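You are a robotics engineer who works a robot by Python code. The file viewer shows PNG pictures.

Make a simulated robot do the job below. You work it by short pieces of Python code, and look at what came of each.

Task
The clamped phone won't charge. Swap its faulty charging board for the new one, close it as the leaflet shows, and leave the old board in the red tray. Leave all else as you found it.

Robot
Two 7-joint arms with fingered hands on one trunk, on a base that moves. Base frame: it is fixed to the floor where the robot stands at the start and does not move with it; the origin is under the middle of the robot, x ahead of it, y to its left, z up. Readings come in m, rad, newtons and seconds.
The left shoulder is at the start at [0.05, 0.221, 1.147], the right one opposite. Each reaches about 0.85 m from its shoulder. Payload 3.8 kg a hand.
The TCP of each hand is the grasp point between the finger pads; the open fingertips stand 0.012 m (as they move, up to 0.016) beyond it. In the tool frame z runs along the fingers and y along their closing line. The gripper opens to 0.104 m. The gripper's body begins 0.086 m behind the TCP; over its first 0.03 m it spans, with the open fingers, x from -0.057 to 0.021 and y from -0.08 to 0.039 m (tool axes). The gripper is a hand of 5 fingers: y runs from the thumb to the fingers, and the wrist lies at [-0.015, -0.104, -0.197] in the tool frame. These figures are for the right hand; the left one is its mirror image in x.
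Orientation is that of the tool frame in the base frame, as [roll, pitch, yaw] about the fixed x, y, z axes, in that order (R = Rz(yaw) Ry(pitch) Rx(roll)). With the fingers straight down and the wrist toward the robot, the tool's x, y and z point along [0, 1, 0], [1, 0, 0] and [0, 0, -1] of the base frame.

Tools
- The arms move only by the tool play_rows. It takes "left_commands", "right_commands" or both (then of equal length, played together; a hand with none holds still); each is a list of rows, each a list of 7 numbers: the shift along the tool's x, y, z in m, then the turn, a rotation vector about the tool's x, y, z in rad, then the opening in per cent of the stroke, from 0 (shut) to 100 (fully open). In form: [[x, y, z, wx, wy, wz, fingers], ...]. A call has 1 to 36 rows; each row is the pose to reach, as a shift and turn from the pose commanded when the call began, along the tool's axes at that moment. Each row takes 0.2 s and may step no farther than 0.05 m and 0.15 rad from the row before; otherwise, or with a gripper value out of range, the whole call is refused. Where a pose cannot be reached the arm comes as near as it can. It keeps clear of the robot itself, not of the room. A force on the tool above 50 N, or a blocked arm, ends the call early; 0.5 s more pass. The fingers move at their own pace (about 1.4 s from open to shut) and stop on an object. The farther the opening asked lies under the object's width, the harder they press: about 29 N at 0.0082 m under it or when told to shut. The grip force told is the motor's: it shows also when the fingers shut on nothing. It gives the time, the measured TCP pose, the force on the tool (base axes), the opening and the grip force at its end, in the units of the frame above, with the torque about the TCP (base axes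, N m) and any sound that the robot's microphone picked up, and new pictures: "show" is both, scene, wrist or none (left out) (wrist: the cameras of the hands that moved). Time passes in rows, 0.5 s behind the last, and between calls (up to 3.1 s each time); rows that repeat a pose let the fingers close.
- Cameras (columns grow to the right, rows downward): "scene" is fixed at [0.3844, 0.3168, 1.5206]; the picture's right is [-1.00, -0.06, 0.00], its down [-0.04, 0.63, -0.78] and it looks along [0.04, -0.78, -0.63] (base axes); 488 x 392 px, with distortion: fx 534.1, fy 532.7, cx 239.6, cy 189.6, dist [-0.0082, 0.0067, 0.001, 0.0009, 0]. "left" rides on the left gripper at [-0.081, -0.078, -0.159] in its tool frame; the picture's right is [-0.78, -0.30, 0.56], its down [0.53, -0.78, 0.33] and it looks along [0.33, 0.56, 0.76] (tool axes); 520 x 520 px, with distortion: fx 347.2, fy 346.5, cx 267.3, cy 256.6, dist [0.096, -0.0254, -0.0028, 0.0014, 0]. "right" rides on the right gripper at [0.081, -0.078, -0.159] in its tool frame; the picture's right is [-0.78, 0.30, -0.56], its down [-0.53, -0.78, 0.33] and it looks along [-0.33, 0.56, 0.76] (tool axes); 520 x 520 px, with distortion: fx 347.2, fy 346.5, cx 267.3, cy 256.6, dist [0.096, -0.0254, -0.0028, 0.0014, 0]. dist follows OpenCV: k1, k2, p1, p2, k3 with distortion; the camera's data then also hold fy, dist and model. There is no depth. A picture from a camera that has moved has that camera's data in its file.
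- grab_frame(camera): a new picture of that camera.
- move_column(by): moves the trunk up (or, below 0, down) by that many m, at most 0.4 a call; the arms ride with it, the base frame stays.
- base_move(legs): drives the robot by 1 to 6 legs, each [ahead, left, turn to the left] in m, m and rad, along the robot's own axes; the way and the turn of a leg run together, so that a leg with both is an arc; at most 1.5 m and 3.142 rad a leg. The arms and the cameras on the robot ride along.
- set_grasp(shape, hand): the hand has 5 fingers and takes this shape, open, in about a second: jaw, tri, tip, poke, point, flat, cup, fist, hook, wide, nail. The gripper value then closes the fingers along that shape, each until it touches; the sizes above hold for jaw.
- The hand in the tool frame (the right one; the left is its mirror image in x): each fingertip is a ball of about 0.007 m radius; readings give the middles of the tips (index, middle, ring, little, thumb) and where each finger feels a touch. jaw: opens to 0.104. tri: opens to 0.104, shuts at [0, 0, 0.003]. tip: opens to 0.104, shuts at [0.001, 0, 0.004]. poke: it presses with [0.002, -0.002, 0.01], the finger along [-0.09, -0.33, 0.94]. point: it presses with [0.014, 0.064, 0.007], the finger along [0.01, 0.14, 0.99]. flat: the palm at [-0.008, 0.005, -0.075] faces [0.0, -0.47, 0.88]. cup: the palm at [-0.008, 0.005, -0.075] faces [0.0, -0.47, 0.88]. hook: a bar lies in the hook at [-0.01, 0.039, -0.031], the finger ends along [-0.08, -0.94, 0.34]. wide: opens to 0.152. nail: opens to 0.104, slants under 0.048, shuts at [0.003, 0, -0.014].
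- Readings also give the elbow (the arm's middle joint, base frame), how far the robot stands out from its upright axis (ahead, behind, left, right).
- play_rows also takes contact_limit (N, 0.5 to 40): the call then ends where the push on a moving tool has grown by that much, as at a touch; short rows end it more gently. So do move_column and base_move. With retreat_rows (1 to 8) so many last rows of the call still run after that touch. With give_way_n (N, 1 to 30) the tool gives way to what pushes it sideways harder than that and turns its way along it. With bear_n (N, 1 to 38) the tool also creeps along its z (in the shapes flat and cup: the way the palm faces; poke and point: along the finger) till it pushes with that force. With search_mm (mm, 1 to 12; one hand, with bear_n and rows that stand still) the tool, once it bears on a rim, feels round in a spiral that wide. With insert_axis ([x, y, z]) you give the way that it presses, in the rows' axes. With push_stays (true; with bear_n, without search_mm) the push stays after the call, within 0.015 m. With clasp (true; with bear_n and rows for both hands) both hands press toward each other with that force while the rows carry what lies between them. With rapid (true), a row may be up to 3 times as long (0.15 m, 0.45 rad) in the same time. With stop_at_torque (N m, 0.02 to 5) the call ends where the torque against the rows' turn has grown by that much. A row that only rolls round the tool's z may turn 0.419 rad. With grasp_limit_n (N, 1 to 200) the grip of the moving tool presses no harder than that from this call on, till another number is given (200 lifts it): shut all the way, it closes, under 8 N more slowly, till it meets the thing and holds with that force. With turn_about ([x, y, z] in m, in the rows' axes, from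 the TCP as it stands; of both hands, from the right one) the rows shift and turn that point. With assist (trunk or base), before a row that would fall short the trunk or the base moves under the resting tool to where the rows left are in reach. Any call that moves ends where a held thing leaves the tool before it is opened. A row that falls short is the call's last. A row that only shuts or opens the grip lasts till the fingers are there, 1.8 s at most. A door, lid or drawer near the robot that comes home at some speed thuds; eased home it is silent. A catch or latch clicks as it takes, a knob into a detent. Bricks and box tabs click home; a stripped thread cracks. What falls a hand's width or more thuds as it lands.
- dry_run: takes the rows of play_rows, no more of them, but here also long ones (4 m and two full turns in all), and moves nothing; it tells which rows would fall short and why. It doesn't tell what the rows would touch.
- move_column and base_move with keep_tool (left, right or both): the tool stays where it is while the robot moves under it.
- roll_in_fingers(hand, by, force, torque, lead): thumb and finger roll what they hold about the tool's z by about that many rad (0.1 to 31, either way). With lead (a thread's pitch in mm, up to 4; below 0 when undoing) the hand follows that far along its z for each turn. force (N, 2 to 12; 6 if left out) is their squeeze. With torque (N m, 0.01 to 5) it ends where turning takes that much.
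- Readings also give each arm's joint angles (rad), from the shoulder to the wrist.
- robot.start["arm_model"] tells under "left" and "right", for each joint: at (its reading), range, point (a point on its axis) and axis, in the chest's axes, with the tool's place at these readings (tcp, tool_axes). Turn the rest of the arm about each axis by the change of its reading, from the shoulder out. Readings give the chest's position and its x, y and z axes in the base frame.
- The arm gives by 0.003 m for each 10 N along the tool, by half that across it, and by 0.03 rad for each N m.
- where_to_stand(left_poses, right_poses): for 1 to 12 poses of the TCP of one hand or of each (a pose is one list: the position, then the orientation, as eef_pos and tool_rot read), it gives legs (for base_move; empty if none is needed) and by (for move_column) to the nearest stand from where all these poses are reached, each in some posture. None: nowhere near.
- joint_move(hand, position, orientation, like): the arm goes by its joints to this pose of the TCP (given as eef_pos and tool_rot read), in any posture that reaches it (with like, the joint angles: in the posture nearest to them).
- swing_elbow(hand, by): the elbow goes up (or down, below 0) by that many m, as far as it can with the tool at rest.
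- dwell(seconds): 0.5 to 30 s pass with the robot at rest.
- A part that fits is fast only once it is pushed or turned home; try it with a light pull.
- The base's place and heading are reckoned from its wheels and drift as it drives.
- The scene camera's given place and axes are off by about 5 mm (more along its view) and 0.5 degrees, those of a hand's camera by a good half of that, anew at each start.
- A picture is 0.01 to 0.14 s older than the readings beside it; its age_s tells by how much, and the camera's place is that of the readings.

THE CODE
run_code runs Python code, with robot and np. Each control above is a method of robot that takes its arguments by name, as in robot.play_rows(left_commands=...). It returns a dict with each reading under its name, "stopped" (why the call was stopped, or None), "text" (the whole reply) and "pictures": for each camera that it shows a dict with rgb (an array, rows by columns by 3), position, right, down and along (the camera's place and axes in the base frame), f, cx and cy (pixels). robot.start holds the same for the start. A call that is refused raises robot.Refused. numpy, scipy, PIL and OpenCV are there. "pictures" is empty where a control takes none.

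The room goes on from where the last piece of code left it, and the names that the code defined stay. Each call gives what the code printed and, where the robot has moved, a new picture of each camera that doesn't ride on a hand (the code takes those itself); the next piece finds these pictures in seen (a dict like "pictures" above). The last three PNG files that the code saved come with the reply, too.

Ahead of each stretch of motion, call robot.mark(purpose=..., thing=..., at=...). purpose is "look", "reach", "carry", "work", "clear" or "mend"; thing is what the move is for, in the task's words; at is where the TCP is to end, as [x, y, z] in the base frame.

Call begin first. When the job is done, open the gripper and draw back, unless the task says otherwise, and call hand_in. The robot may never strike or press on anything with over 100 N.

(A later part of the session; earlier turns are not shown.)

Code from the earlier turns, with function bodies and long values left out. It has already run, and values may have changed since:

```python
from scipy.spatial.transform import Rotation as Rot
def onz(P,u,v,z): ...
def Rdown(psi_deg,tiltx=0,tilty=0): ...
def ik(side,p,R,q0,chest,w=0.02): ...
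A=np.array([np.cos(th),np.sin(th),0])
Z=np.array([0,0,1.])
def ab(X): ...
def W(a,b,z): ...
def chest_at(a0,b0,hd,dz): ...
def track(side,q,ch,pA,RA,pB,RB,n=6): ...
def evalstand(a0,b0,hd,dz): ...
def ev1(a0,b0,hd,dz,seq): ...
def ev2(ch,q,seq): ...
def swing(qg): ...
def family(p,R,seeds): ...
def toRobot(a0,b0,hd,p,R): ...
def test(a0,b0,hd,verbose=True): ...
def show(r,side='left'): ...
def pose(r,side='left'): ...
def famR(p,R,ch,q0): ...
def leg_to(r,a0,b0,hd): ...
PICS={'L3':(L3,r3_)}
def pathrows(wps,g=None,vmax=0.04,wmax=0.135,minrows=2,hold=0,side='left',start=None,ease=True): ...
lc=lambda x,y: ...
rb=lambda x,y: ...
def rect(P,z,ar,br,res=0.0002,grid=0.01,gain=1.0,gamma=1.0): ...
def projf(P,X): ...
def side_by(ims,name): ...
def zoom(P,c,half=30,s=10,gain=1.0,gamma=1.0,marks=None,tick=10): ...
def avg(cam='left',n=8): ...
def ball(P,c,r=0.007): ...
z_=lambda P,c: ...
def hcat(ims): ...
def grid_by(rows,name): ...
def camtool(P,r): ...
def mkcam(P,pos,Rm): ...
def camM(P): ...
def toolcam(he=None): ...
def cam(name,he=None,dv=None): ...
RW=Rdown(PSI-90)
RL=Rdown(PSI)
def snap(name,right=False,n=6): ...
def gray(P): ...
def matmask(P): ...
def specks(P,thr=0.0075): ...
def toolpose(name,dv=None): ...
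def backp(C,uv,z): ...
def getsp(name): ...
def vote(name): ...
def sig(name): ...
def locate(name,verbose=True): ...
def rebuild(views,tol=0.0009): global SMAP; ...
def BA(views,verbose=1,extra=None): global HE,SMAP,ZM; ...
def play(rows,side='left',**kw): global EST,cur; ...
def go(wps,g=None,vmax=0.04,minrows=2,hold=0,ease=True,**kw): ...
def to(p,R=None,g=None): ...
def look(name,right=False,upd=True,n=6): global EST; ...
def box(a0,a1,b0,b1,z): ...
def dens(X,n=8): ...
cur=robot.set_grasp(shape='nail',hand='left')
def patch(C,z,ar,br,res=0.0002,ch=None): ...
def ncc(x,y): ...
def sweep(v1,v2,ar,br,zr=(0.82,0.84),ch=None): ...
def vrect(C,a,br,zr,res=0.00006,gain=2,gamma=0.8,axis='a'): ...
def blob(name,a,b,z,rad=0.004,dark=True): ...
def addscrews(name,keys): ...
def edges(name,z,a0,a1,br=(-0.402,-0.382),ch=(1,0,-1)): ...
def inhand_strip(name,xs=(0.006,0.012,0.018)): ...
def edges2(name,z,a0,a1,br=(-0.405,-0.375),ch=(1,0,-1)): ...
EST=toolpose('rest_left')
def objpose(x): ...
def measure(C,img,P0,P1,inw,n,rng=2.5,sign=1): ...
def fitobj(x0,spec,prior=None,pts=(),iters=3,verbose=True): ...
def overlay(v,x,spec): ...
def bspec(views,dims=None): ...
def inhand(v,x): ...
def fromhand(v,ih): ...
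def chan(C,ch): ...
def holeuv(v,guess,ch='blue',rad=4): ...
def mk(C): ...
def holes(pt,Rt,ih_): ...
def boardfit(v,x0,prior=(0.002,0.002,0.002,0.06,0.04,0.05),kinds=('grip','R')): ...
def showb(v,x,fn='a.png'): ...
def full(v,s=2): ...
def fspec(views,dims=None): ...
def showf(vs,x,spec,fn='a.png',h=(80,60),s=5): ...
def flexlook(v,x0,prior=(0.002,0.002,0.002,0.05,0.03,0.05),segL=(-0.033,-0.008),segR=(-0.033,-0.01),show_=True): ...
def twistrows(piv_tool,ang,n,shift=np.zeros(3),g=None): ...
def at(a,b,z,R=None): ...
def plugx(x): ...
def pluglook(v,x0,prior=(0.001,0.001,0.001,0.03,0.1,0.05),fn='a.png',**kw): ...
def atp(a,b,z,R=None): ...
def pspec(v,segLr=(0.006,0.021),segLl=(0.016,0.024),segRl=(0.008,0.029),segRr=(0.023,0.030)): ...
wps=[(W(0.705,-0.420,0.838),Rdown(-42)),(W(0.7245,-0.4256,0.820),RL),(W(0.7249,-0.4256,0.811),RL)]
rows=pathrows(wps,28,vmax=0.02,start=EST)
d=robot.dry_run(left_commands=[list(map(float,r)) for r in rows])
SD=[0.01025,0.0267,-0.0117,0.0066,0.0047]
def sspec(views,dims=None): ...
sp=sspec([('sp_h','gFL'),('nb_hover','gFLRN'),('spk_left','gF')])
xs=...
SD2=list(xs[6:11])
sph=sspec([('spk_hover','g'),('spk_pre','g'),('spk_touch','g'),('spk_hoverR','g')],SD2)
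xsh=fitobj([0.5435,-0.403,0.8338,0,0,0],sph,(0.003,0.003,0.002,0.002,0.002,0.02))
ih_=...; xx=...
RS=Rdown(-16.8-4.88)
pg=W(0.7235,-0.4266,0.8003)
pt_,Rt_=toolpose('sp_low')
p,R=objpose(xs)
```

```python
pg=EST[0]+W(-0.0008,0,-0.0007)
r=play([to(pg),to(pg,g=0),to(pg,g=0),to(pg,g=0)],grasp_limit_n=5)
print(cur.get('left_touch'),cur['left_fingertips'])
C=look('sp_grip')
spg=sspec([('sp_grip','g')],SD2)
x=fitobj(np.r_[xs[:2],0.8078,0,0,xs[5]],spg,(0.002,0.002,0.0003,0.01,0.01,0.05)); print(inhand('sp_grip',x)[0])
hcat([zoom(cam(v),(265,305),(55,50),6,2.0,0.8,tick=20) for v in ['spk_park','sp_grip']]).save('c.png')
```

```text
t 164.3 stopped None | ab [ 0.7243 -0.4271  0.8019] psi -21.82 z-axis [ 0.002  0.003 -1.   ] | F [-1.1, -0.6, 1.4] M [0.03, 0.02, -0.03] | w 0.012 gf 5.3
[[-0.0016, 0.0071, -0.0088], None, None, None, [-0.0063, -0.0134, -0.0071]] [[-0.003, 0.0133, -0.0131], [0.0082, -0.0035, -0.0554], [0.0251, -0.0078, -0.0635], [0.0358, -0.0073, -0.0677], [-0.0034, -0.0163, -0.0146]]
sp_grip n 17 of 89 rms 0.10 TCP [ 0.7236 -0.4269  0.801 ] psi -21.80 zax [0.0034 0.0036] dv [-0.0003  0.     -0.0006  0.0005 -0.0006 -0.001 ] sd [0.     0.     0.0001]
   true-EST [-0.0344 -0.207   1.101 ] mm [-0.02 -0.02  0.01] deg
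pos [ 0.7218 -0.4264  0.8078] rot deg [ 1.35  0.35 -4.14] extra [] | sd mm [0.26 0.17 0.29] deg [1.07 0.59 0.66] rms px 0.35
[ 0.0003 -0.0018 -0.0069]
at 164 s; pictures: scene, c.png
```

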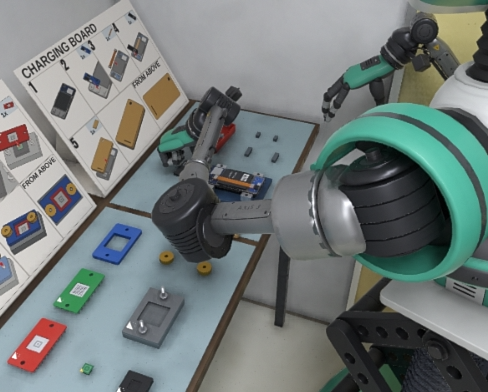

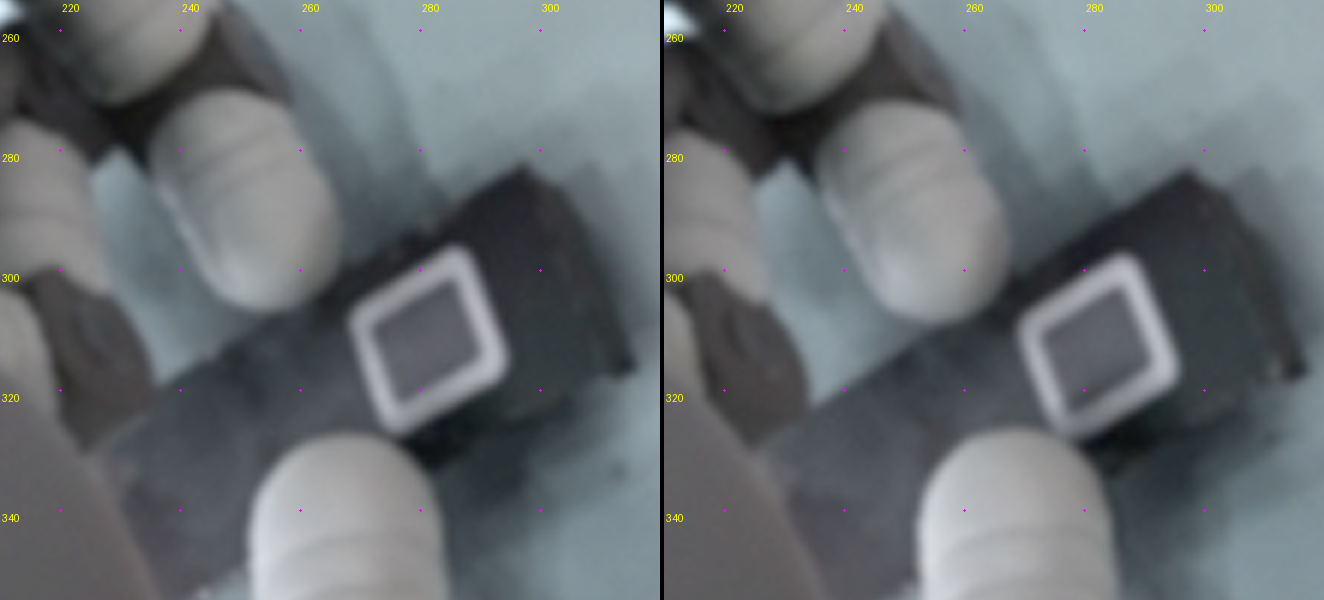

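```python
robot.mark(purpose='carry',thing='loudspeaker, to its place over the new board',at=list(map(float,W(0.5445,-0.403,0.826))))
ihs=inhand('sp_grip',x)
p0=EST[0].copy()
r=play([to(p0+0.004*Z),to(p0+0.010*Z),to(p0+0.016*Z)])
print(cur.get('left_touch'),cur['left_fingertips'])
C=look('sp_up')
sp1=sspec([('sp_up','gL')],SD2)
x=fitobj(fromhand('sp_up',ihs),sspec([('sp_up','g')],SD2),(0.002,0.002,0.0005,0.03,0.03,0.05)); print(inhand('sp_up',x)[0])
hcat([zoom(cam(v),(265,305),(55,50),6,2.0,0.8,tick=20) for v in ['sp_grip','sp_up']]).save('c.png')
```

```text
t 165.4 stopped stopped in row 3 (left hand): the held thing left the tool; the commanded pose is now the measured one | ab [ 0.7241 -0.4264  0.8092] psi -21.82 z-axis [ 0.002  0.004 -1.   ] | F [0.0, 0.5, 0.6] M [0.02, 0.0, 0.01] | w 0.0001 gf 0.1
    ['stopped in row 3 (left hand): the held thing left the tool; the commanded pose is now the measured one']
None [[-0.0034, 0.0035, -0.0136], [0.0082, -0.0031, -0.0472], [0.0251, -0.0066, -0.0549], [0.0357, -0.0078, -0.0617], [-0.003, -0.0091, -0.0155]]
sp_up n 19 of 93 rms 0.11 TCP [ 0.7236 -0.4264  0.8087] psi -21.76 zax [0.0026 0.0033] dv [-0.0005 -0.0002 -0.0002 -0.0002 -0.0002  0.0004] sd [0.     0.     0.0001]
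   true-EST [-0.4126  0.0097 -0.5359] mm [-0.04 -0.03  0.06] deg
pos [ 0.72   -0.4251  0.8155] rot deg [16.28 12.42 11.12] extra [] | sd mm [0.36 0.24 0.49] deg [3.09 1.24 1.81] rms px 0.98
[ 0.001  -0.0037 -0.0068]
at 165 s; pictures: scene, c.png
```

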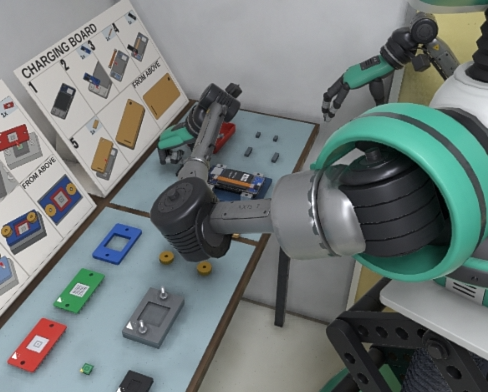

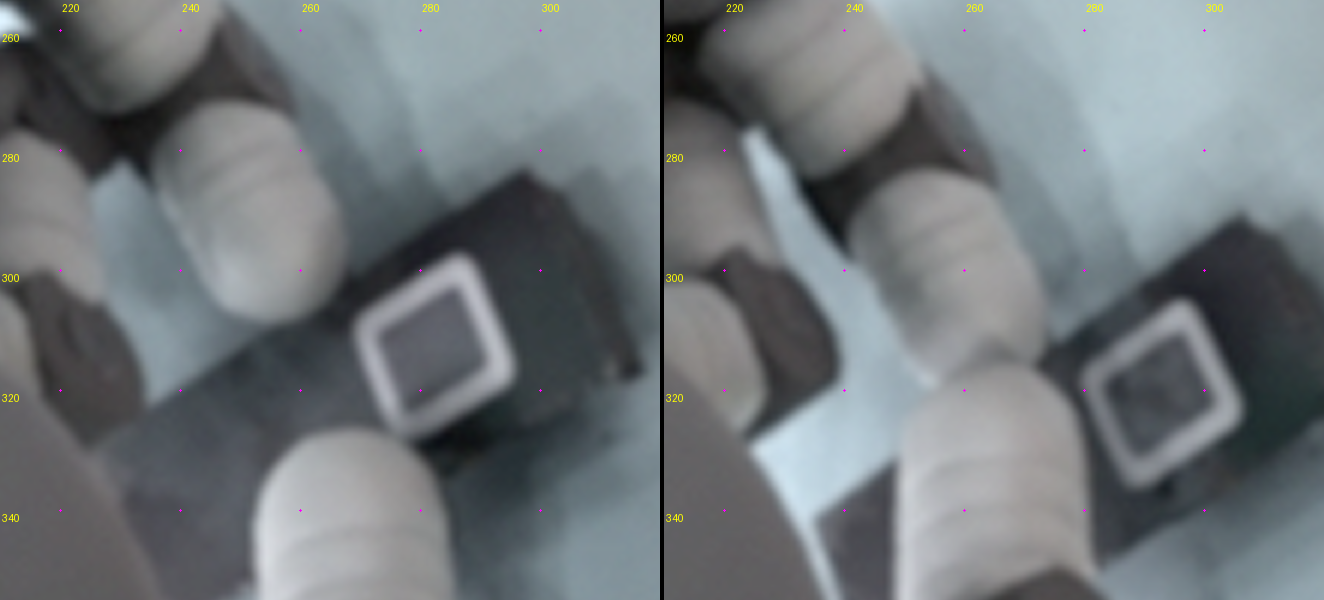

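```python
C=cam('sp_up')
q=ab(onz(C,292.5,320,0.8078)); print(q)
x0=np.r_[q[0],q[1]+0.012,0.8078,0,0,0.0]
sp1=sspec([('sp_up','g')],SD2)
x=fitobj(x0,sp1,(0.002,0.002,0.0002,0.003,0.003,0.1))
x=fitobj(x,sp1,(0.002,0.002,0.0002,0.003,0.003,0.1))
showf(['sp_up'],x,sp1,h=(70,60),s=6)
rect(C,0.8078,(0.700,0.741),(-0.460,-0.392),res=0.0001,grid=0.01,gain=2.2,gamma=0.7).save('b.png')
full('sp_low').save('c.png')
```

```text
[ 0.7179 -0.4386  0.8078]
pos [ 0.7178 -0.4264  0.8078] rot deg [ 0.06  0.13 -0.89] extra [] | sd mm [0.19 0.1  0.21] deg [0.19 0.24 0.7 ] rms px 0.37
pos [ 0.7179 -0.4264  0.8077] rot deg [ 0.12  0.26 -0.88] extra [] | sd mm [0.19 0.1  0.2 ] deg [0.19 0.23 0.69] rms px 0.36
at 165 s; pictures: a.png, b.png, c.png
```

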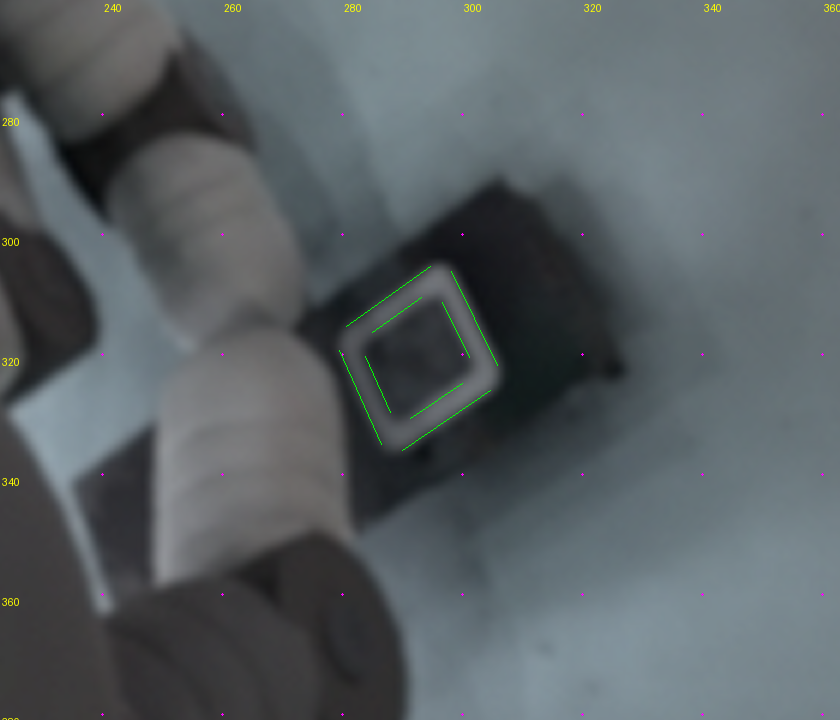

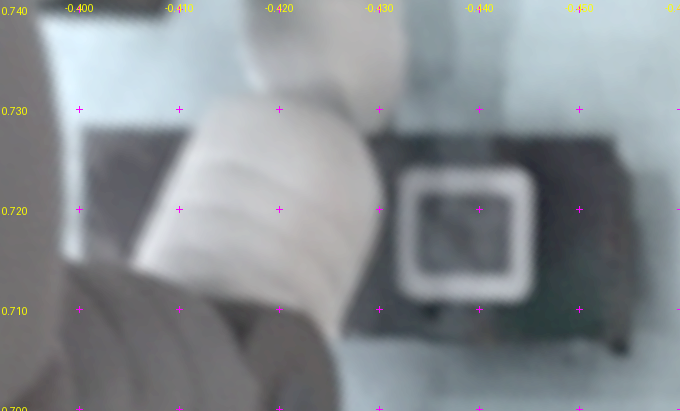

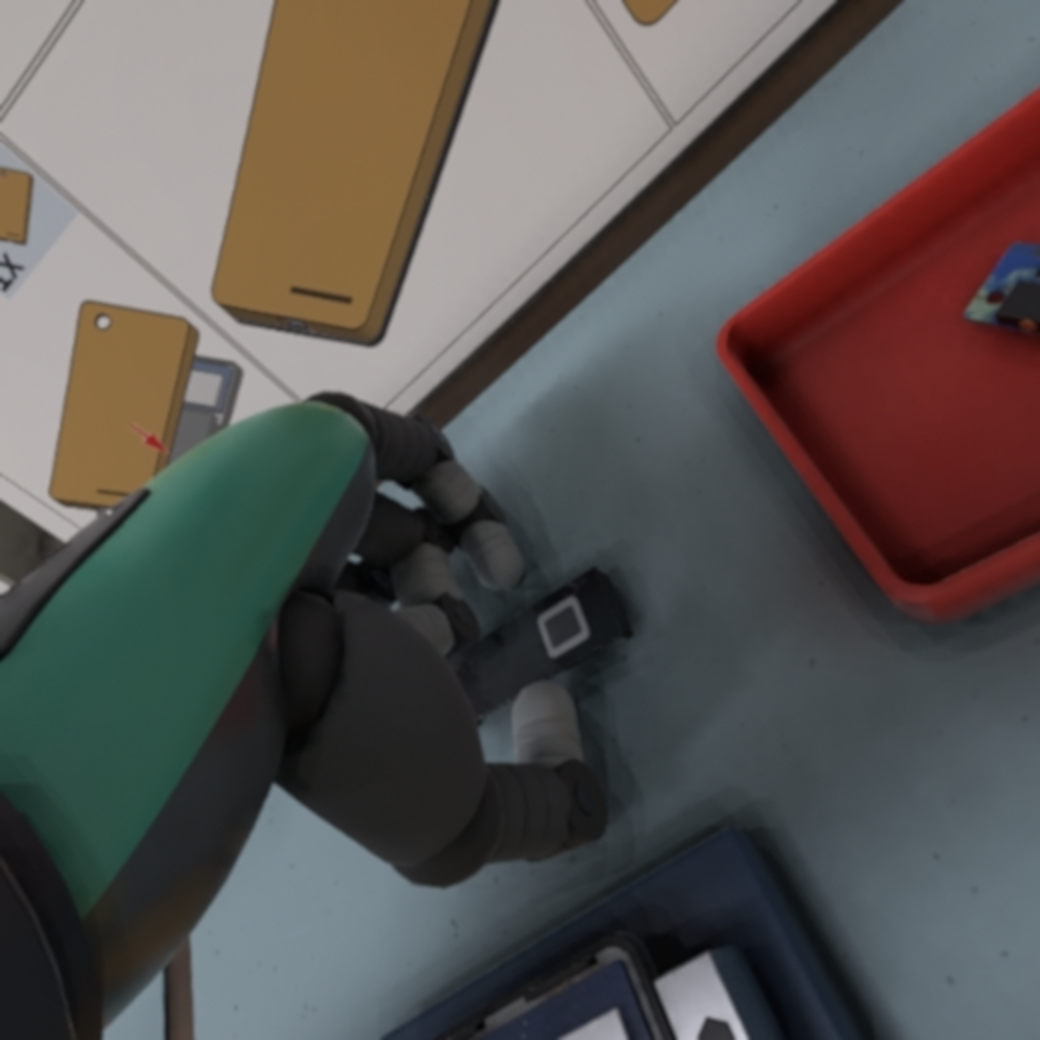

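```python
xs=x.copy()
RS=Rdown(-16.8-0.8)
pg=W(0.7190,-0.4270,0.7993)
robot.mark(purpose='mend',thing='loudspeaker: grip it again, deeper',at=list(map(float,pg)))
r=play([to(pg+0.009*Z,RS,g=28),to(pg+0.008*Z,RS,g=28),to(pg+0.004*Z,RS,g=28),to(pg+0.001*Z,RS,g=28),to(pg,RS,g=28),to(pg,RS,g=28),to(pg,RS,g=28)],contact_limit=4)
C=look('sp_low2')
pt_,Rt_=toolpose('sp_low2'); p,R=objpose(xs); print('speaker in tool',Rt_.T@(p-pt_),cur.get('left_touch'),cur.get('left_mean force'))
```

```text
t 166.9 stopped None | ab [ 0.7188 -0.4274  0.7979] psi -17.75 z-axis [ 0.003  0.004 -1.   ] | F [0.6, 0.4, -0.2] M [0.0, -0.01, 0.0] | w 0.0283 gf 0.0
sp_low2 n 15 of 80 rms 0.11 TCP [ 0.7186 -0.4268  0.7995] psi -17.72 zax [0.0031 0.003 ] dv [ 0.      0.0004  0.0008 -0.0006  0.0001  0.0005] sd [0.     0.     0.0001]
   true-EST [-0.3758  0.2319  0.194 ] mm [ 0.11 -0.22 -0.12] deg
speaker in tool [ 0.0004 -0.0007 -0.0082] None [0.15, -0.17, 0.13]
at 167 s; pictures: scene
```

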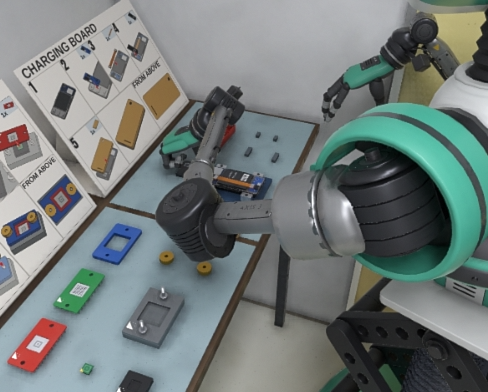

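```python
pg=EST[0].copy()
r=play([to(pg,g=0),to(pg,g=0),to(pg,g=0)],grasp_limit_n=5)
print(cur.get('left_touch'),cur['left_fingertips'])
C=look('sp_grip2')
x=fitobj(xs,sspec([('sp_grip2','g')],SD2),(0.002,0.002,0.0003,0.01,0.01,0.05)); ihs=inhand('sp_grip2',x); print(ihs[0])
if 0.011<cur['left_grip_width']<0.017 and ihs[0][2]<-0.0075:
    robot.mark(purpose='carry',thing='loudspeaker, to its place over the new board',at=list(map(float,W(0.5445,-0.403,0.826))))
    p0=EST[0].copy()
    r=play([to(p0+0.004*Z),to(p0+0.010*Z),to(p0+0.016*Z)])
    print(cur.get('left_touch'),cur['left_fingertips'])
    C=look('sp_up2')
    x=fitobj(fromhand('sp_up2',ihs),sspec([('sp_up2','g')],SD2),(0.002,0.002,0.0005,0.03,0.03,0.05)); print(inhand('sp_up2',x)[0])
    hcat([zoom(cam(v),(265,305),(55,50),6,2.0,0.8,tick=20) for v in ['sp_grip2','sp_up2']]).save('c.png')
```

```text
t 168.6 stopped None | ab [ 0.7192 -0.4265  0.7992] psi -17.75 z-axis [ 0.005  0.004 -1.   ] | F [-0.4, 1.1, 1.7] M [0.0, 0.01, -0.01] | w 0.0131 gf 5.0
[[-0.0022, 0.0092, -0.0087], None, None, None, [-0.0047, -0.0111, -0.0085]] [[-0.0023, 0.0128, -0.0133], [0.0083, -0.0023, -0.0544], [0.0239, -0.0073, -0.0619], [0.0364, -0.0073, -0.0668], [-0.0041, -0.0159, -0.0142]]
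sp_grip2 n 13 of 75 rms 0.12 TCP [ 0.7185 -0.4268  0.8002] psi -17.72 zax [0.0041 0.0031] dv [-0.0005 -0.0002  0.0004 -0.0001  0.0001  0.0007] sd [0.     0.     0.0001]
   true-EST [-0.0749 -0.0295  0.7162] mm [-0.01 -0.06  0.01] deg
pos [ 0.7181 -0.4263  0.8077] rot deg [ 1.77  2.15 -0.41] extra [] | sd mm [0.24 0.18 0.29] deg [0.99 0.85 0.65] rms px 0.34
[ 0.0005 -0.0004 -0.0075]
at 169 s; pictures: scene
```

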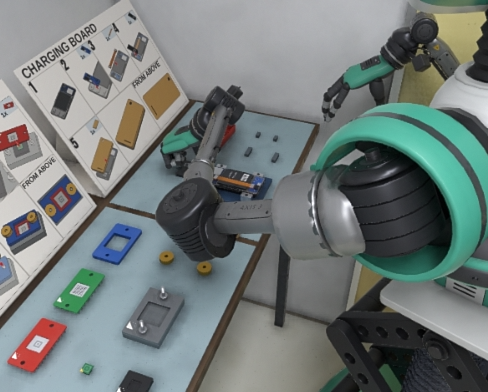

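```python
robot.mark(purpose='carry',thing='loudspeaker, to its place over the new board',at=list(map(float,W(0.5445,-0.403,0.826))))
p0=EST[0].copy()
r=play([to(p0+0.002*Z),to(p0+0.006*Z),to(p0+0.012*Z)])
print(cur.get('left_touch'),cur['left_fingertips'])
C=look('sp_up2')
x=fitobj(fromhand('sp_up2',ihs),sspec([('sp_up2','g')],SD2),(0.002,0.002,0.0005,0.03,0.03,0.05)); print(inhand('sp_up2',x)[0])
hcat([zoom(cam(v),(265,305),(55,50),5,2.0,0.8,tick=20) for v in ['sp_grip2','sp_up2','spk_park_pre']]).save('c.png')
```

```text
t 169.6 stopped None | ab [ 0.7204 -0.4266  0.8103] psi -17.75 z-axis [ 0.005  0.004 -1.   ] | F [-0.7, -0.3, 0.4] M [0.01, 0.0, 0.02] | w 0.0129 gf 5.3
[[-0.0022, 0.0091, -0.0078], None, None, None, [-0.0049, -0.0116, -0.0081]] [[-0.0023, 0.0128, -0.0133], [0.0077, -0.0032, -0.0566], [0.0242, -0.0055, -0.0628], [0.0377, -0.0056, -0.0694], [-0.0041, -0.0159, -0.0142]]
sp_up2 n 18 of 92 rms 0.15 TCP [ 0.7196 -0.4273  0.8112] psi -17.73 zax [0.0048 0.0028] dv [-0.0013 -0.0002  0.0005 -0.0006  0.      0.0006] sd [0.     0.     0.0001]
   true-EST [ 1.0439 -0.4895 -0.9736] mm [-0.02 -0.04 -0.01] deg
pos [ 0.7194 -0.4267  0.8187] rot deg [2.85 3.45 0.06] extra [] | sd mm [0.31 0.25 0.47] deg [0.97 0.93 0.68] rms px 0.24
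[ 0.0006 -0.0002 -0.0075]
at 170 s; pictures: scene, c.png
```

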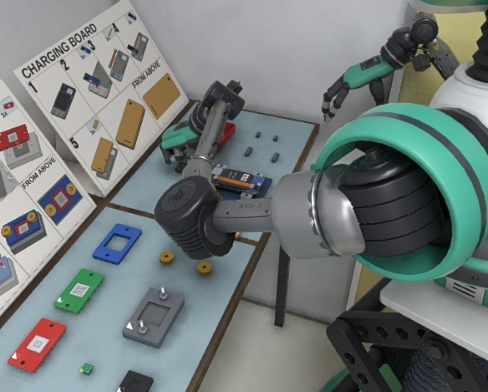

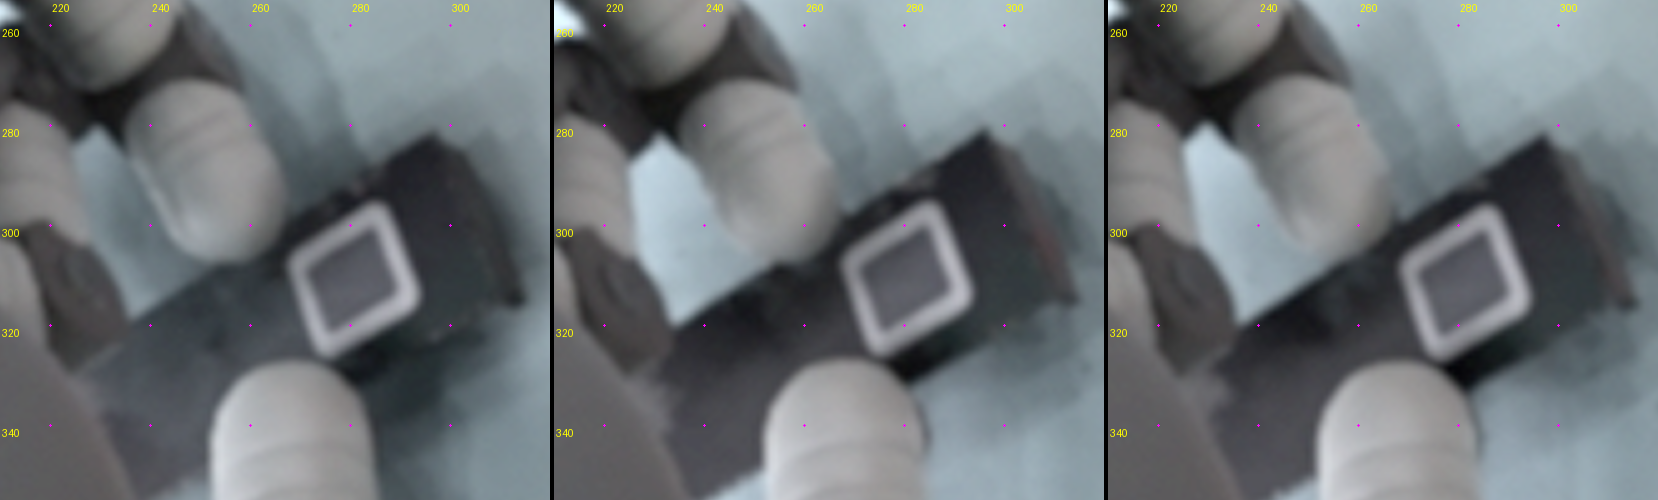

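```python
ihs=inhand('sp_up2',x)
RS=Rdown(-17.3)
wps=[(W(0.715,-0.426,0.832),RS),(W(0.690,-0.420,0.843),RS),(W(0.60,-0.407,0.843),RS),(W(0.547,-0.4032,0.840),RS),(W(0.5438,-0.4031,0.833),RS)]
rows=pathrows(wps,None,vmax=0.022,start=EST)
d=robot.dry_run(left_commands=[list(map(float,r)) for r in rows]); print(len(rows),d['text'][:100])
if 'every row is in reach' in d['text']:
    r=play(rows)
    print(cur.get('left_touch'))
    C=look('sp_h2',right=True)
    def spklook(v,x0,prior=(0.002,0.002,0.002,0.04,0.04,0.05),fn='a.png'):
        sp=sspec([(v,'g'),(v+'R','g')],SD2); x=fitobj(x0,sp,prior); print('  in hand',inhand(v,x)[0])
        p,R=objpose(x); w,l=SD2[:2]; o=np.array([[-w,-l,0],[w,-l,0],[w,l,0],[-w,l,0],[-w,-l,0]]); ims=[]
        for vv,h,s in((v,(55,45),7),(v+'R',(35,35),9)):
            C=cam(vv); ims.append(zoom(C,projf(C,p+R@[0,-0.005,0])[0],h,s,2.0,0.8,overlay(vv,x,sp)+[projf(C,p+o@R.T)],tick=20))
        hcat(ims).save(fn); return x
    xref_s=spklook('spk_grip',xsh,fn='b.png')
    xref_s2=spklook('spk_touch',xsh,fn='b.png')
    xq=spklook('sp_h2',fromhand('sp_h2',ihs))
```

```text
11 every row is in reach
left fingertips at the last pose, as now bent (base frame): [[0.415, -0.549, 0
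t 172.1 stopped None | ab [ 0.5431 -0.4027  0.835 ] psi -17.23 z-axis [-0.005  0.001 -1.   ] | F [-0.4, 0.1, -0.1] M [0.02, 0.01, 0.0] | w 0.0128 gf 4.7
[[-0.0012, 0.0098, -0.0085], None, None, None, [-0.0047, -0.0116, -0.0079]]
sp_h2 n 69 of 111 rms 0.16 TCP [ 0.5432 -0.4028  0.8345] psi -17.23 zax [-0.0042 -0.0013] dv [-0.0007 -0.0004 -0.0006 -0.0011  0.0003  0.0006] sd [0.     0.     0.0001]
   true-EST [-0.6498  0.2694  1.501 ] mm [-0.    0.25  0.07] deg
pos [ 0.5433 -0.4028  0.8344] rot deg [1.78 3.28 1.02] extra [] | sd mm [0.23 0.17 0.34] deg [0.75 0.72 0.58] rms px 0.29
  in hand [ 0.0002 -0.0008 -0.0085]
pos [ 0.5433 -0.4029  0.8345] rot deg [1.77 3.   1.08] extra [] | sd mm [0.23 0.17 0.35] deg [0.72 0.74 0.58] rms px 0.29
  in hand [ 0.0003 -0.0011 -0.0094]
pos [ 0.5424 -0.4028  0.8429] rot deg [0.88 3.82 0.13] extra [] | sd mm [0.21 0.14 0.29] deg [0.69 0.71 0.58] rms px 0.27
  in hand [ 0.0001 -0.0008 -0.0084]
at 172 s; pictures: scene, b.png, a.png
```

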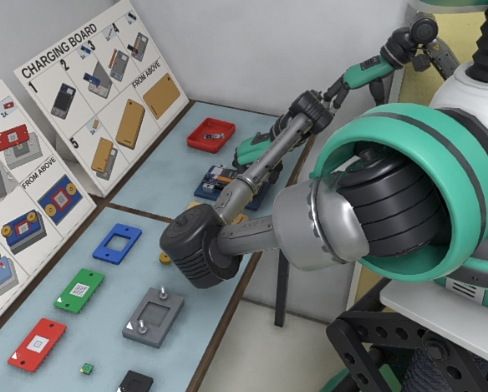

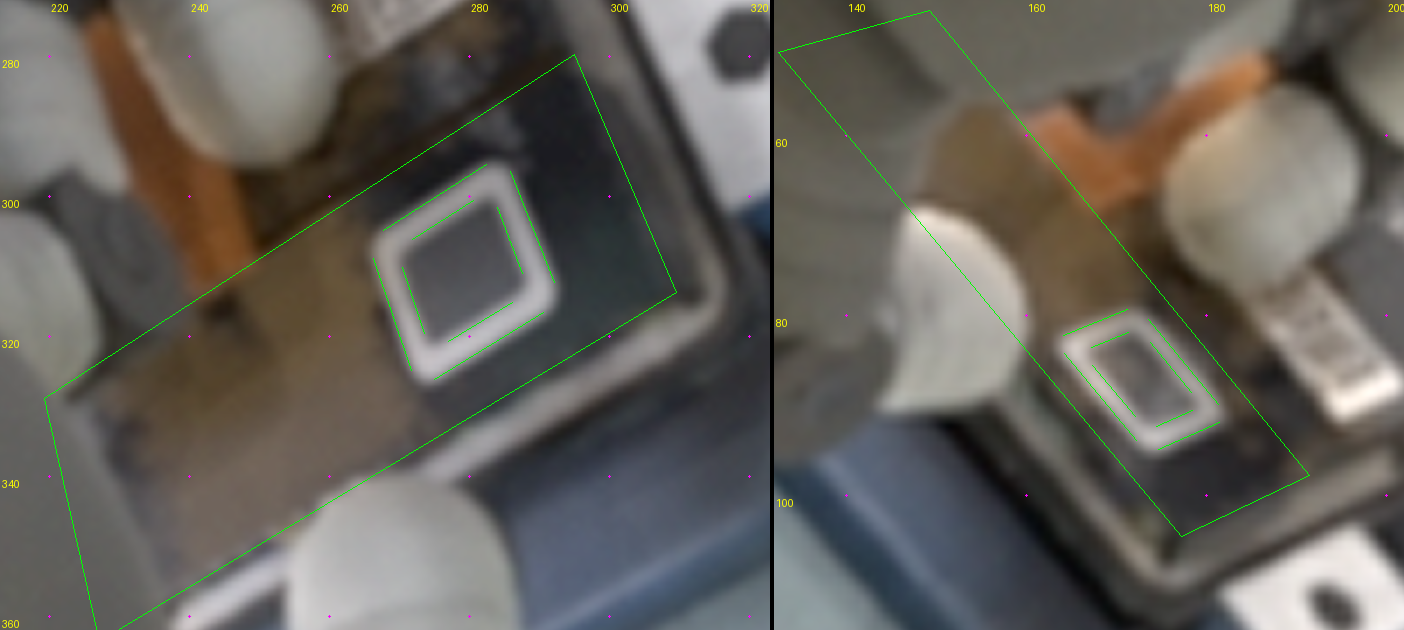

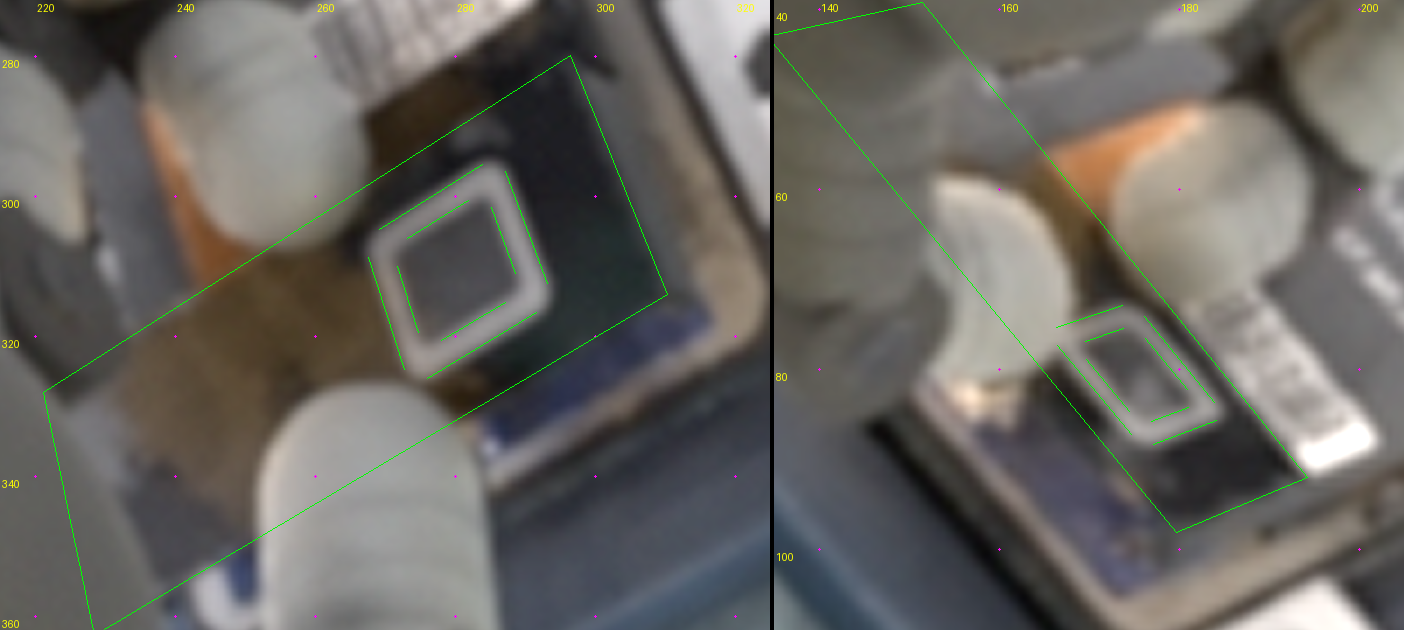

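```python
ihs=inhand('sp_h2',xq)
Rn=Rot.from_rotvec(np.radians(0.7)*Z).as_matrix()@Rot.from_rotvec(np.radians(0.5)*A).as_matrix()@EST[1]
def ats(a,b,z): return (W(a,b,z)-Rn@ihs[0],Rn)
r=go([ats(0.5433,-0.4028,0.8382)],vmax=0.003,minrows=3,contact_limit=3)
print(cur.get('left_touch'))
C=look('sp_h3',right=True)
xq=spklook('sp_h3',fromhand('sp_h3',ihs))
```

```text
t 173.0 stopped None | ab [ 0.5439 -0.4021  0.8293] psi -16.72 z-axis [-0.006  0.001 -1.   ] | F [-0.6, 0.3, 0.9] M [0.0, 0.03, 0.01] | w 0.0128 gf 5.0
[[-0.0027, 0.0101, -0.0086], None, None, None, [-0.005, -0.0109, -0.0087]]
sp_h3 n 69 of 114 rms 0.14 TCP [ 0.5438 -0.4021  0.8296] psi -16.72 zax [-0.0051 -0.0003] dv [ 0.0004 -0.0001 -0.0001 -0.0006 -0.0003  0.0001] sd [0.     0.     0.0001]
   true-EST [-0.2202  0.6783 -0.2381] mm [-0.41  0.17 -0.19] deg
pos [ 0.5434 -0.4022  0.838 ] rot deg [1.03 4.44 1.45] extra [] | sd mm [0.21 0.14 0.28] deg [0.69 0.7  0.56] rms px 0.26
  in hand [-0.0001 -0.0005 -0.0084]
at 173 s; pictures: scene, a.png
```

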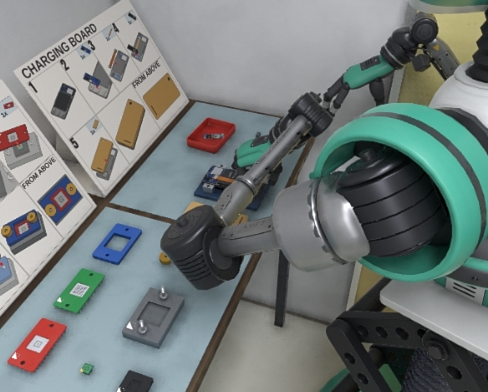

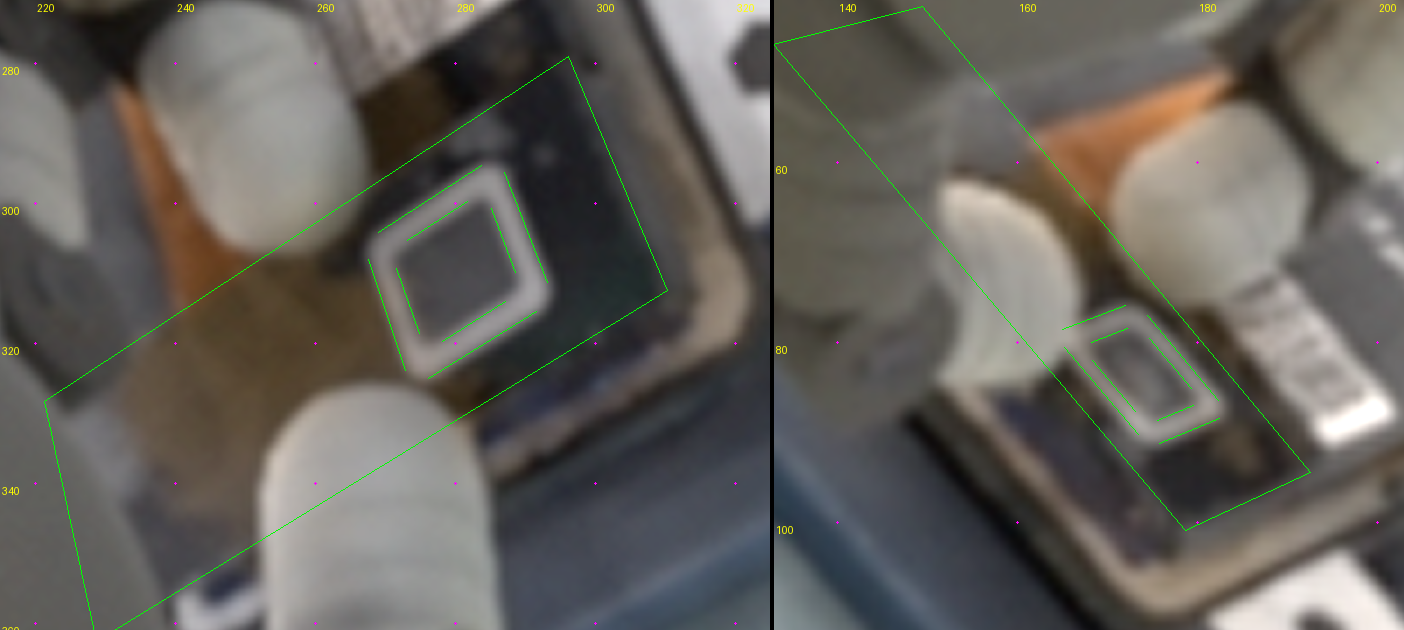

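```python
robot.mark(purpose='work',thing='loudspeaker, press home',at=list(map(float,W(0.5437,-0.4027,0.8255))))
ihs=inhand('sp_h3',xq)
Rn=Rot.from_rotvec(np.radians(-0.2)*Z).as_matrix()@EST[1]
rows=[to(*ats(0.5433,-0.4028,z)) for z in (0.8370,0.8357,0.8345,0.8335,0.8328,0.8328)]
r=play(rows,contact_limit=7)
print(cur.get('left_touch'))
C=look('sp_d1',right=True)
xq=spklook('sp_d1',fromhand('sp_d1',ihs))
```

```text
t 174.4 stopped None | ab [ 0.5439 -0.4027  0.8254] psi -16.71 z-axis [-0.007  0.01  -1.   ] | F [0.9, 1.7, 4.1] M [-0.02, -0.01, 0.0] | w 0.0135 gf 5.3
    ['heard: snap']
[[-0.0039, 0.0095, -0.0075], None, None, None, [-0.0048, -0.0111, -0.0091]]
sp_d1 n 70 of 117 rms 0.15 TCP [ 0.5439 -0.4026  0.8257] psi -16.70 zax [-0.0055  0.0075] dv [ 0.0002 -0.0002  0.0002 -0.0011 -0.0002  0.0003] sd [0.     0.     0.0001]
   true-EST [0.1052 0.1179 1.2827] mm [ 0.43 -0.11  0.22] deg
pos [ 0.5432 -0.4028  0.8346] rot deg [2.14 4.29 1.79] extra [] | sd mm [0.24 0.17 0.33] deg [0.75 0.76 0.59] rms px 0.29
  in hand [-0.0002 -0.0007 -0.0089]
at 174 s; pictures: scene, a.png
```

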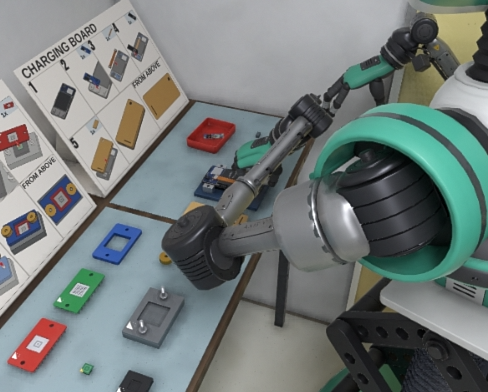

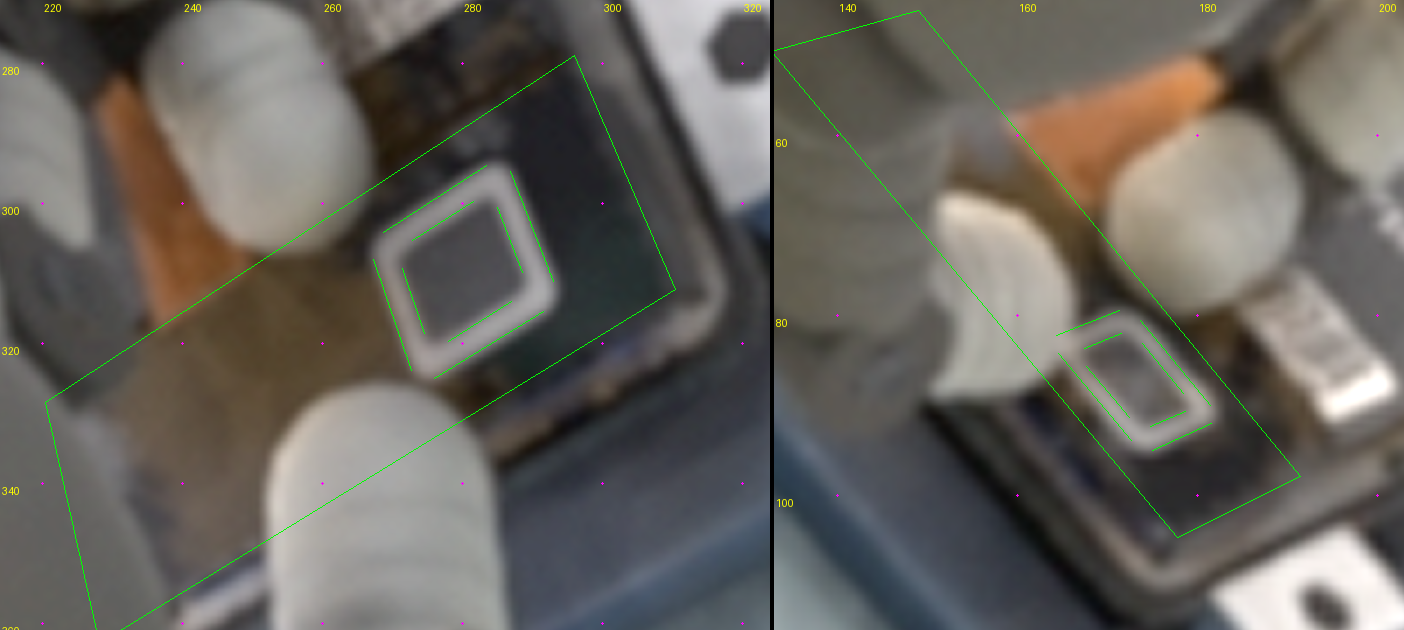

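```python
robot.mark(purpose='clear',thing='loudspeaker',at=list(map(float,W(0.5439,-0.4026,0.845))))
p0=EST[0].copy()
r=play([to(p0,g=15),to(p0,g=19),to(p0+0.0002*Z,g=23),to(p0+0.0004*Z,g=28),to(p0+0.0006*Z,g=32)])
print(cur.get('left_touch'),cur['left_fingertips'])
C=look('sp_o1',right=True)
xq=spklook('sp_o1',xq)
```

```text
t 176.5 stopped None | ab [ 0.5437 -0.4032  0.8252] psi -16.72 z-axis [-0.007  0.008 -1.   ] | F [-0.7, 0.0, 1.8] M [0.04, -0.06, -0.02] | w 0.036 gf 0.0
[[-0.0054, 0.0234, -0.0073], None, None, None, None] [[-0.0018, 0.0262, -0.014], [0.0092, -0.0036, -0.0465], [0.0239, -0.006, -0.0568], [0.0364, -0.0078, -0.0623], [-0.0022, -0.0251, -0.0149]]
sp_o1 n 65 of 109 rms 0.13 TCP [ 0.5436 -0.403   0.8255] psi -16.74 zax [-0.0056  0.0069] dv [ 0.0002 -0.0001  0.0002 -0.0003 -0.0002 -0.0001] sd [0.     0.     0.0001]
   true-EST [-0.2479 -0.4518 -0.817 ] mm [-0.03  0.01 -0.04] deg
pos [ 0.5433 -0.4027  0.8344] rot deg [2.11 3.44 1.77] extra [] | sd mm [0.25 0.19 0.38] deg [0.76 0.78 0.6 ] rms px 0.30
  in hand [ 0.0004 -0.0003 -0.0089]
at 177 s; pictures: scene, a.png
```

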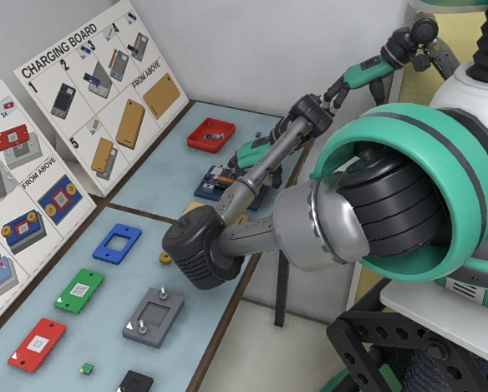

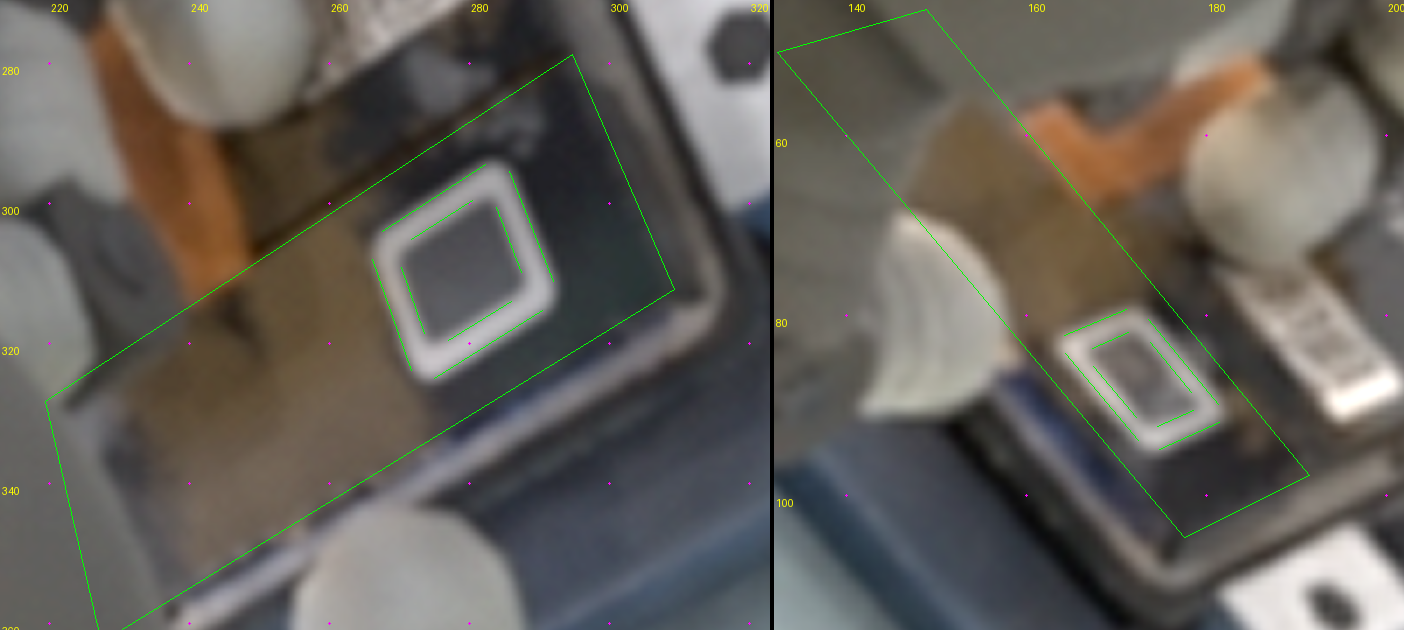

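```python
for v in ['cov_pre','cov_grip','cov_up','cov_park_pre','cov_park','cov_left']:
    r=PICS[v][1]; print(v,ab(toolpose(v)[0]),{k[5:]:r[k] for k in r if k.startswith('left') and ('force' in k or 'width' in k or 'touch' in k or 'fingertips' in k)})
robot.mark(purpose='reach',thing='back cover, on the mat',at=list(map(float,W(0.5934,-0.299,0.8145))))
p0=EST[0].copy()
rows=[to(p0+0.004*Z,g=32),to(p0+0.012*Z,g=32)]
pr=pathrows([(p0+0.020*Z+W(0.002,0.004,0),Rdown(-24)),(W(0.565,-0.365,0.856),Rdown(-60)),(W(0.590,-0.310,0.856),Rdown(-100)),(W(0.5934,-0.299,0.850),RW)],32,vmax=0.03,start=EST)
n=len(pr)
for i,x_ in enumerate(pr):
    x_=list(x_); x_[6]=32 if i<n*0.45 else 100
    if x_[2]<-0.013 or i>2: rows.append(x_)
print(np.round(rows,3))
d=robot.dry_run(left_commands=[list(map(float,r)) for r in rows]); print(len(rows),d['text'][:100])
```

```text
cov_pre [ 0.593  -0.4014  0.8359] {'wrist_force': [-0.8, -0.1, 0.4], 'grip_width': 0.0774, 'gripper_force': 0.1, 'fingertips': [[-0.0084, 0.0445, 0.0045], [0.0084, 0.0459, 0.0044], [0.0252, -0.0073, -0.0548], [0.036, -0.0076, -0.0619], [-0.0003, -0.0464, 0.0036]]}
cov_grip [ 0.5934 -0.4038  0.8352] {'wrist_force': [-1.1, -1.6, -0.2], 'mean force': [-0.35, -1.72, 0.41], 'grip_width': 0.0527, 'gripper_force': 17.6, 'fingertips': [[-0.0093, 0.0342, 0.0037], [0.0088, 0.0339, 0.0044], [0.0246, -0.0056, -0.0639], [0.0377, -0.0057, -0.0694], [-0.0003, -0.0355, 0.0031]], 'touch': [[-0.0094, 0.0285, 0.0048], [0.0085, 0.0298, 0.0044], None, None, [-0.0005, -0.0314, 0.0032]]}
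cov_up [ 0.5928 -0.4038  0.8435] {'wrist_force': [-0.7, 0.4, -0.4], 'grip_width': 0.0473, 'gripper_force': 27.6, 'fingertips': [[-0.0089, 0.0337, 0.0037], [0.0089, 0.0337, 0.0046], [0.0254, -0.0041, -0.0652], [0.0377, -0.0057, -0.0694], [-0.0003, -0.0355, 0.0031]], 'touch': [[-0.0093, 0.0292, 0.0042], [0.0084, 0.0278, 0.0037], None, None, [-0.0005, -0.0315, 0.0028]]}
cov_park_pre [ 0.5909 -0.2972  0.8209] {'wrist_force': [-0.1, -0.2, -0.4], 'grip_width': 0.0473, 'gripper_force': 27.4, 'fingertips': [[-0.0089, 0.0337, 0.0037], [0.0089, 0.0337, 0.0046], [0.0254, -0.0041, -0.0652], [0.0377, -0.0057, -0.0694], [-0.0003, -0.0355, 0.0031]], 'touch': [[-0.0092, 0.0287, 0.0034], [0.0094, 0.0293, 0.0047], None, None, [-0.0009, -0.0307, 0.0027]]}
cov_park [ 0.5931 -0.2985  0.8149] {'wrist_force': [-0.7, 0.5, 1.5], 'grip_width': 0.0468, 'gripper_force': 27.1, 'fingertips': [[-0.008, 0.0332, 0.0049], [0.0076, 0.0334, 0.0045], [0.0254, -0.0041, -0.0652], [0.0377, -0.0057, -0.0694], [-0.0003, -0.0355, 0.0031]], 'touch': [[-0.0075, 0.0288, 0.0042], [0.0078, 0.0289, 0.0051], None, None, [0.0007, -0.0309, 0.0031]]}
cov_left [ 0.5946 -0.2985  0.8502] {'wrist_force': [0.0, 0.0, -0.9], 'grip_width': 0.0696, 'gripper_force': 0.1, 'fingertips': [[-0.0076, 0.041, 0.0041], [0.0075, 0.042, 0.0046], [0.0246, -0.0073, -0.055], [0.0366, -0.0076, -0.0614], [0.0006, -0.0435, 0.0025]]}
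[[  0.     -0.     -0.004   0.      0.      0.     32.   ]
 [  0.     -0.     -0.012   0.      0.      0.     32.   ]
 [  0.008   0.004  -0.021  -0.006  -0.006   0.199  32.   ]
 [  0.015   0.008  -0.023  -0.007  -0.006   0.331  32.   ]
 [  0.022   0.012  -0.026  -0.007  -0.006   0.464  32.   ]
 [  0.03    0.016  -0.028  -0.007  -0.005   0.597  32.   ]
 [  0.037   0.02   -0.03   -0.008  -0.005   0.729  32.   ]
 [  0.047   0.025  -0.03   -0.008  -0.004   0.862 100.   ]
 [  0.057   0.03   -0.03   -0.009  -0.004   0.995 100.   ]
 [  0.068   0.035  -0.03   -0.009  -0.003   1.127 100.   ]
 [  0.078   0.039  -0.03   -0.009  -0.002   1.26  100.   ]
 [  0.088   0.044  -0.03   -0.009  -0.002   1.393 100.   ]
 [  0.1     0.048  -0.026  -0.01   -0.001   1.525 100.   ]
 [  0.104   0.05   -0.024  -0.01   -0.001   1.572 100.   ]]
14 every row is in reach
left fingertips at the last pose, as now bent (base frame): [[0.472, -0.482, 0
at 177 s; pictures: scene
```

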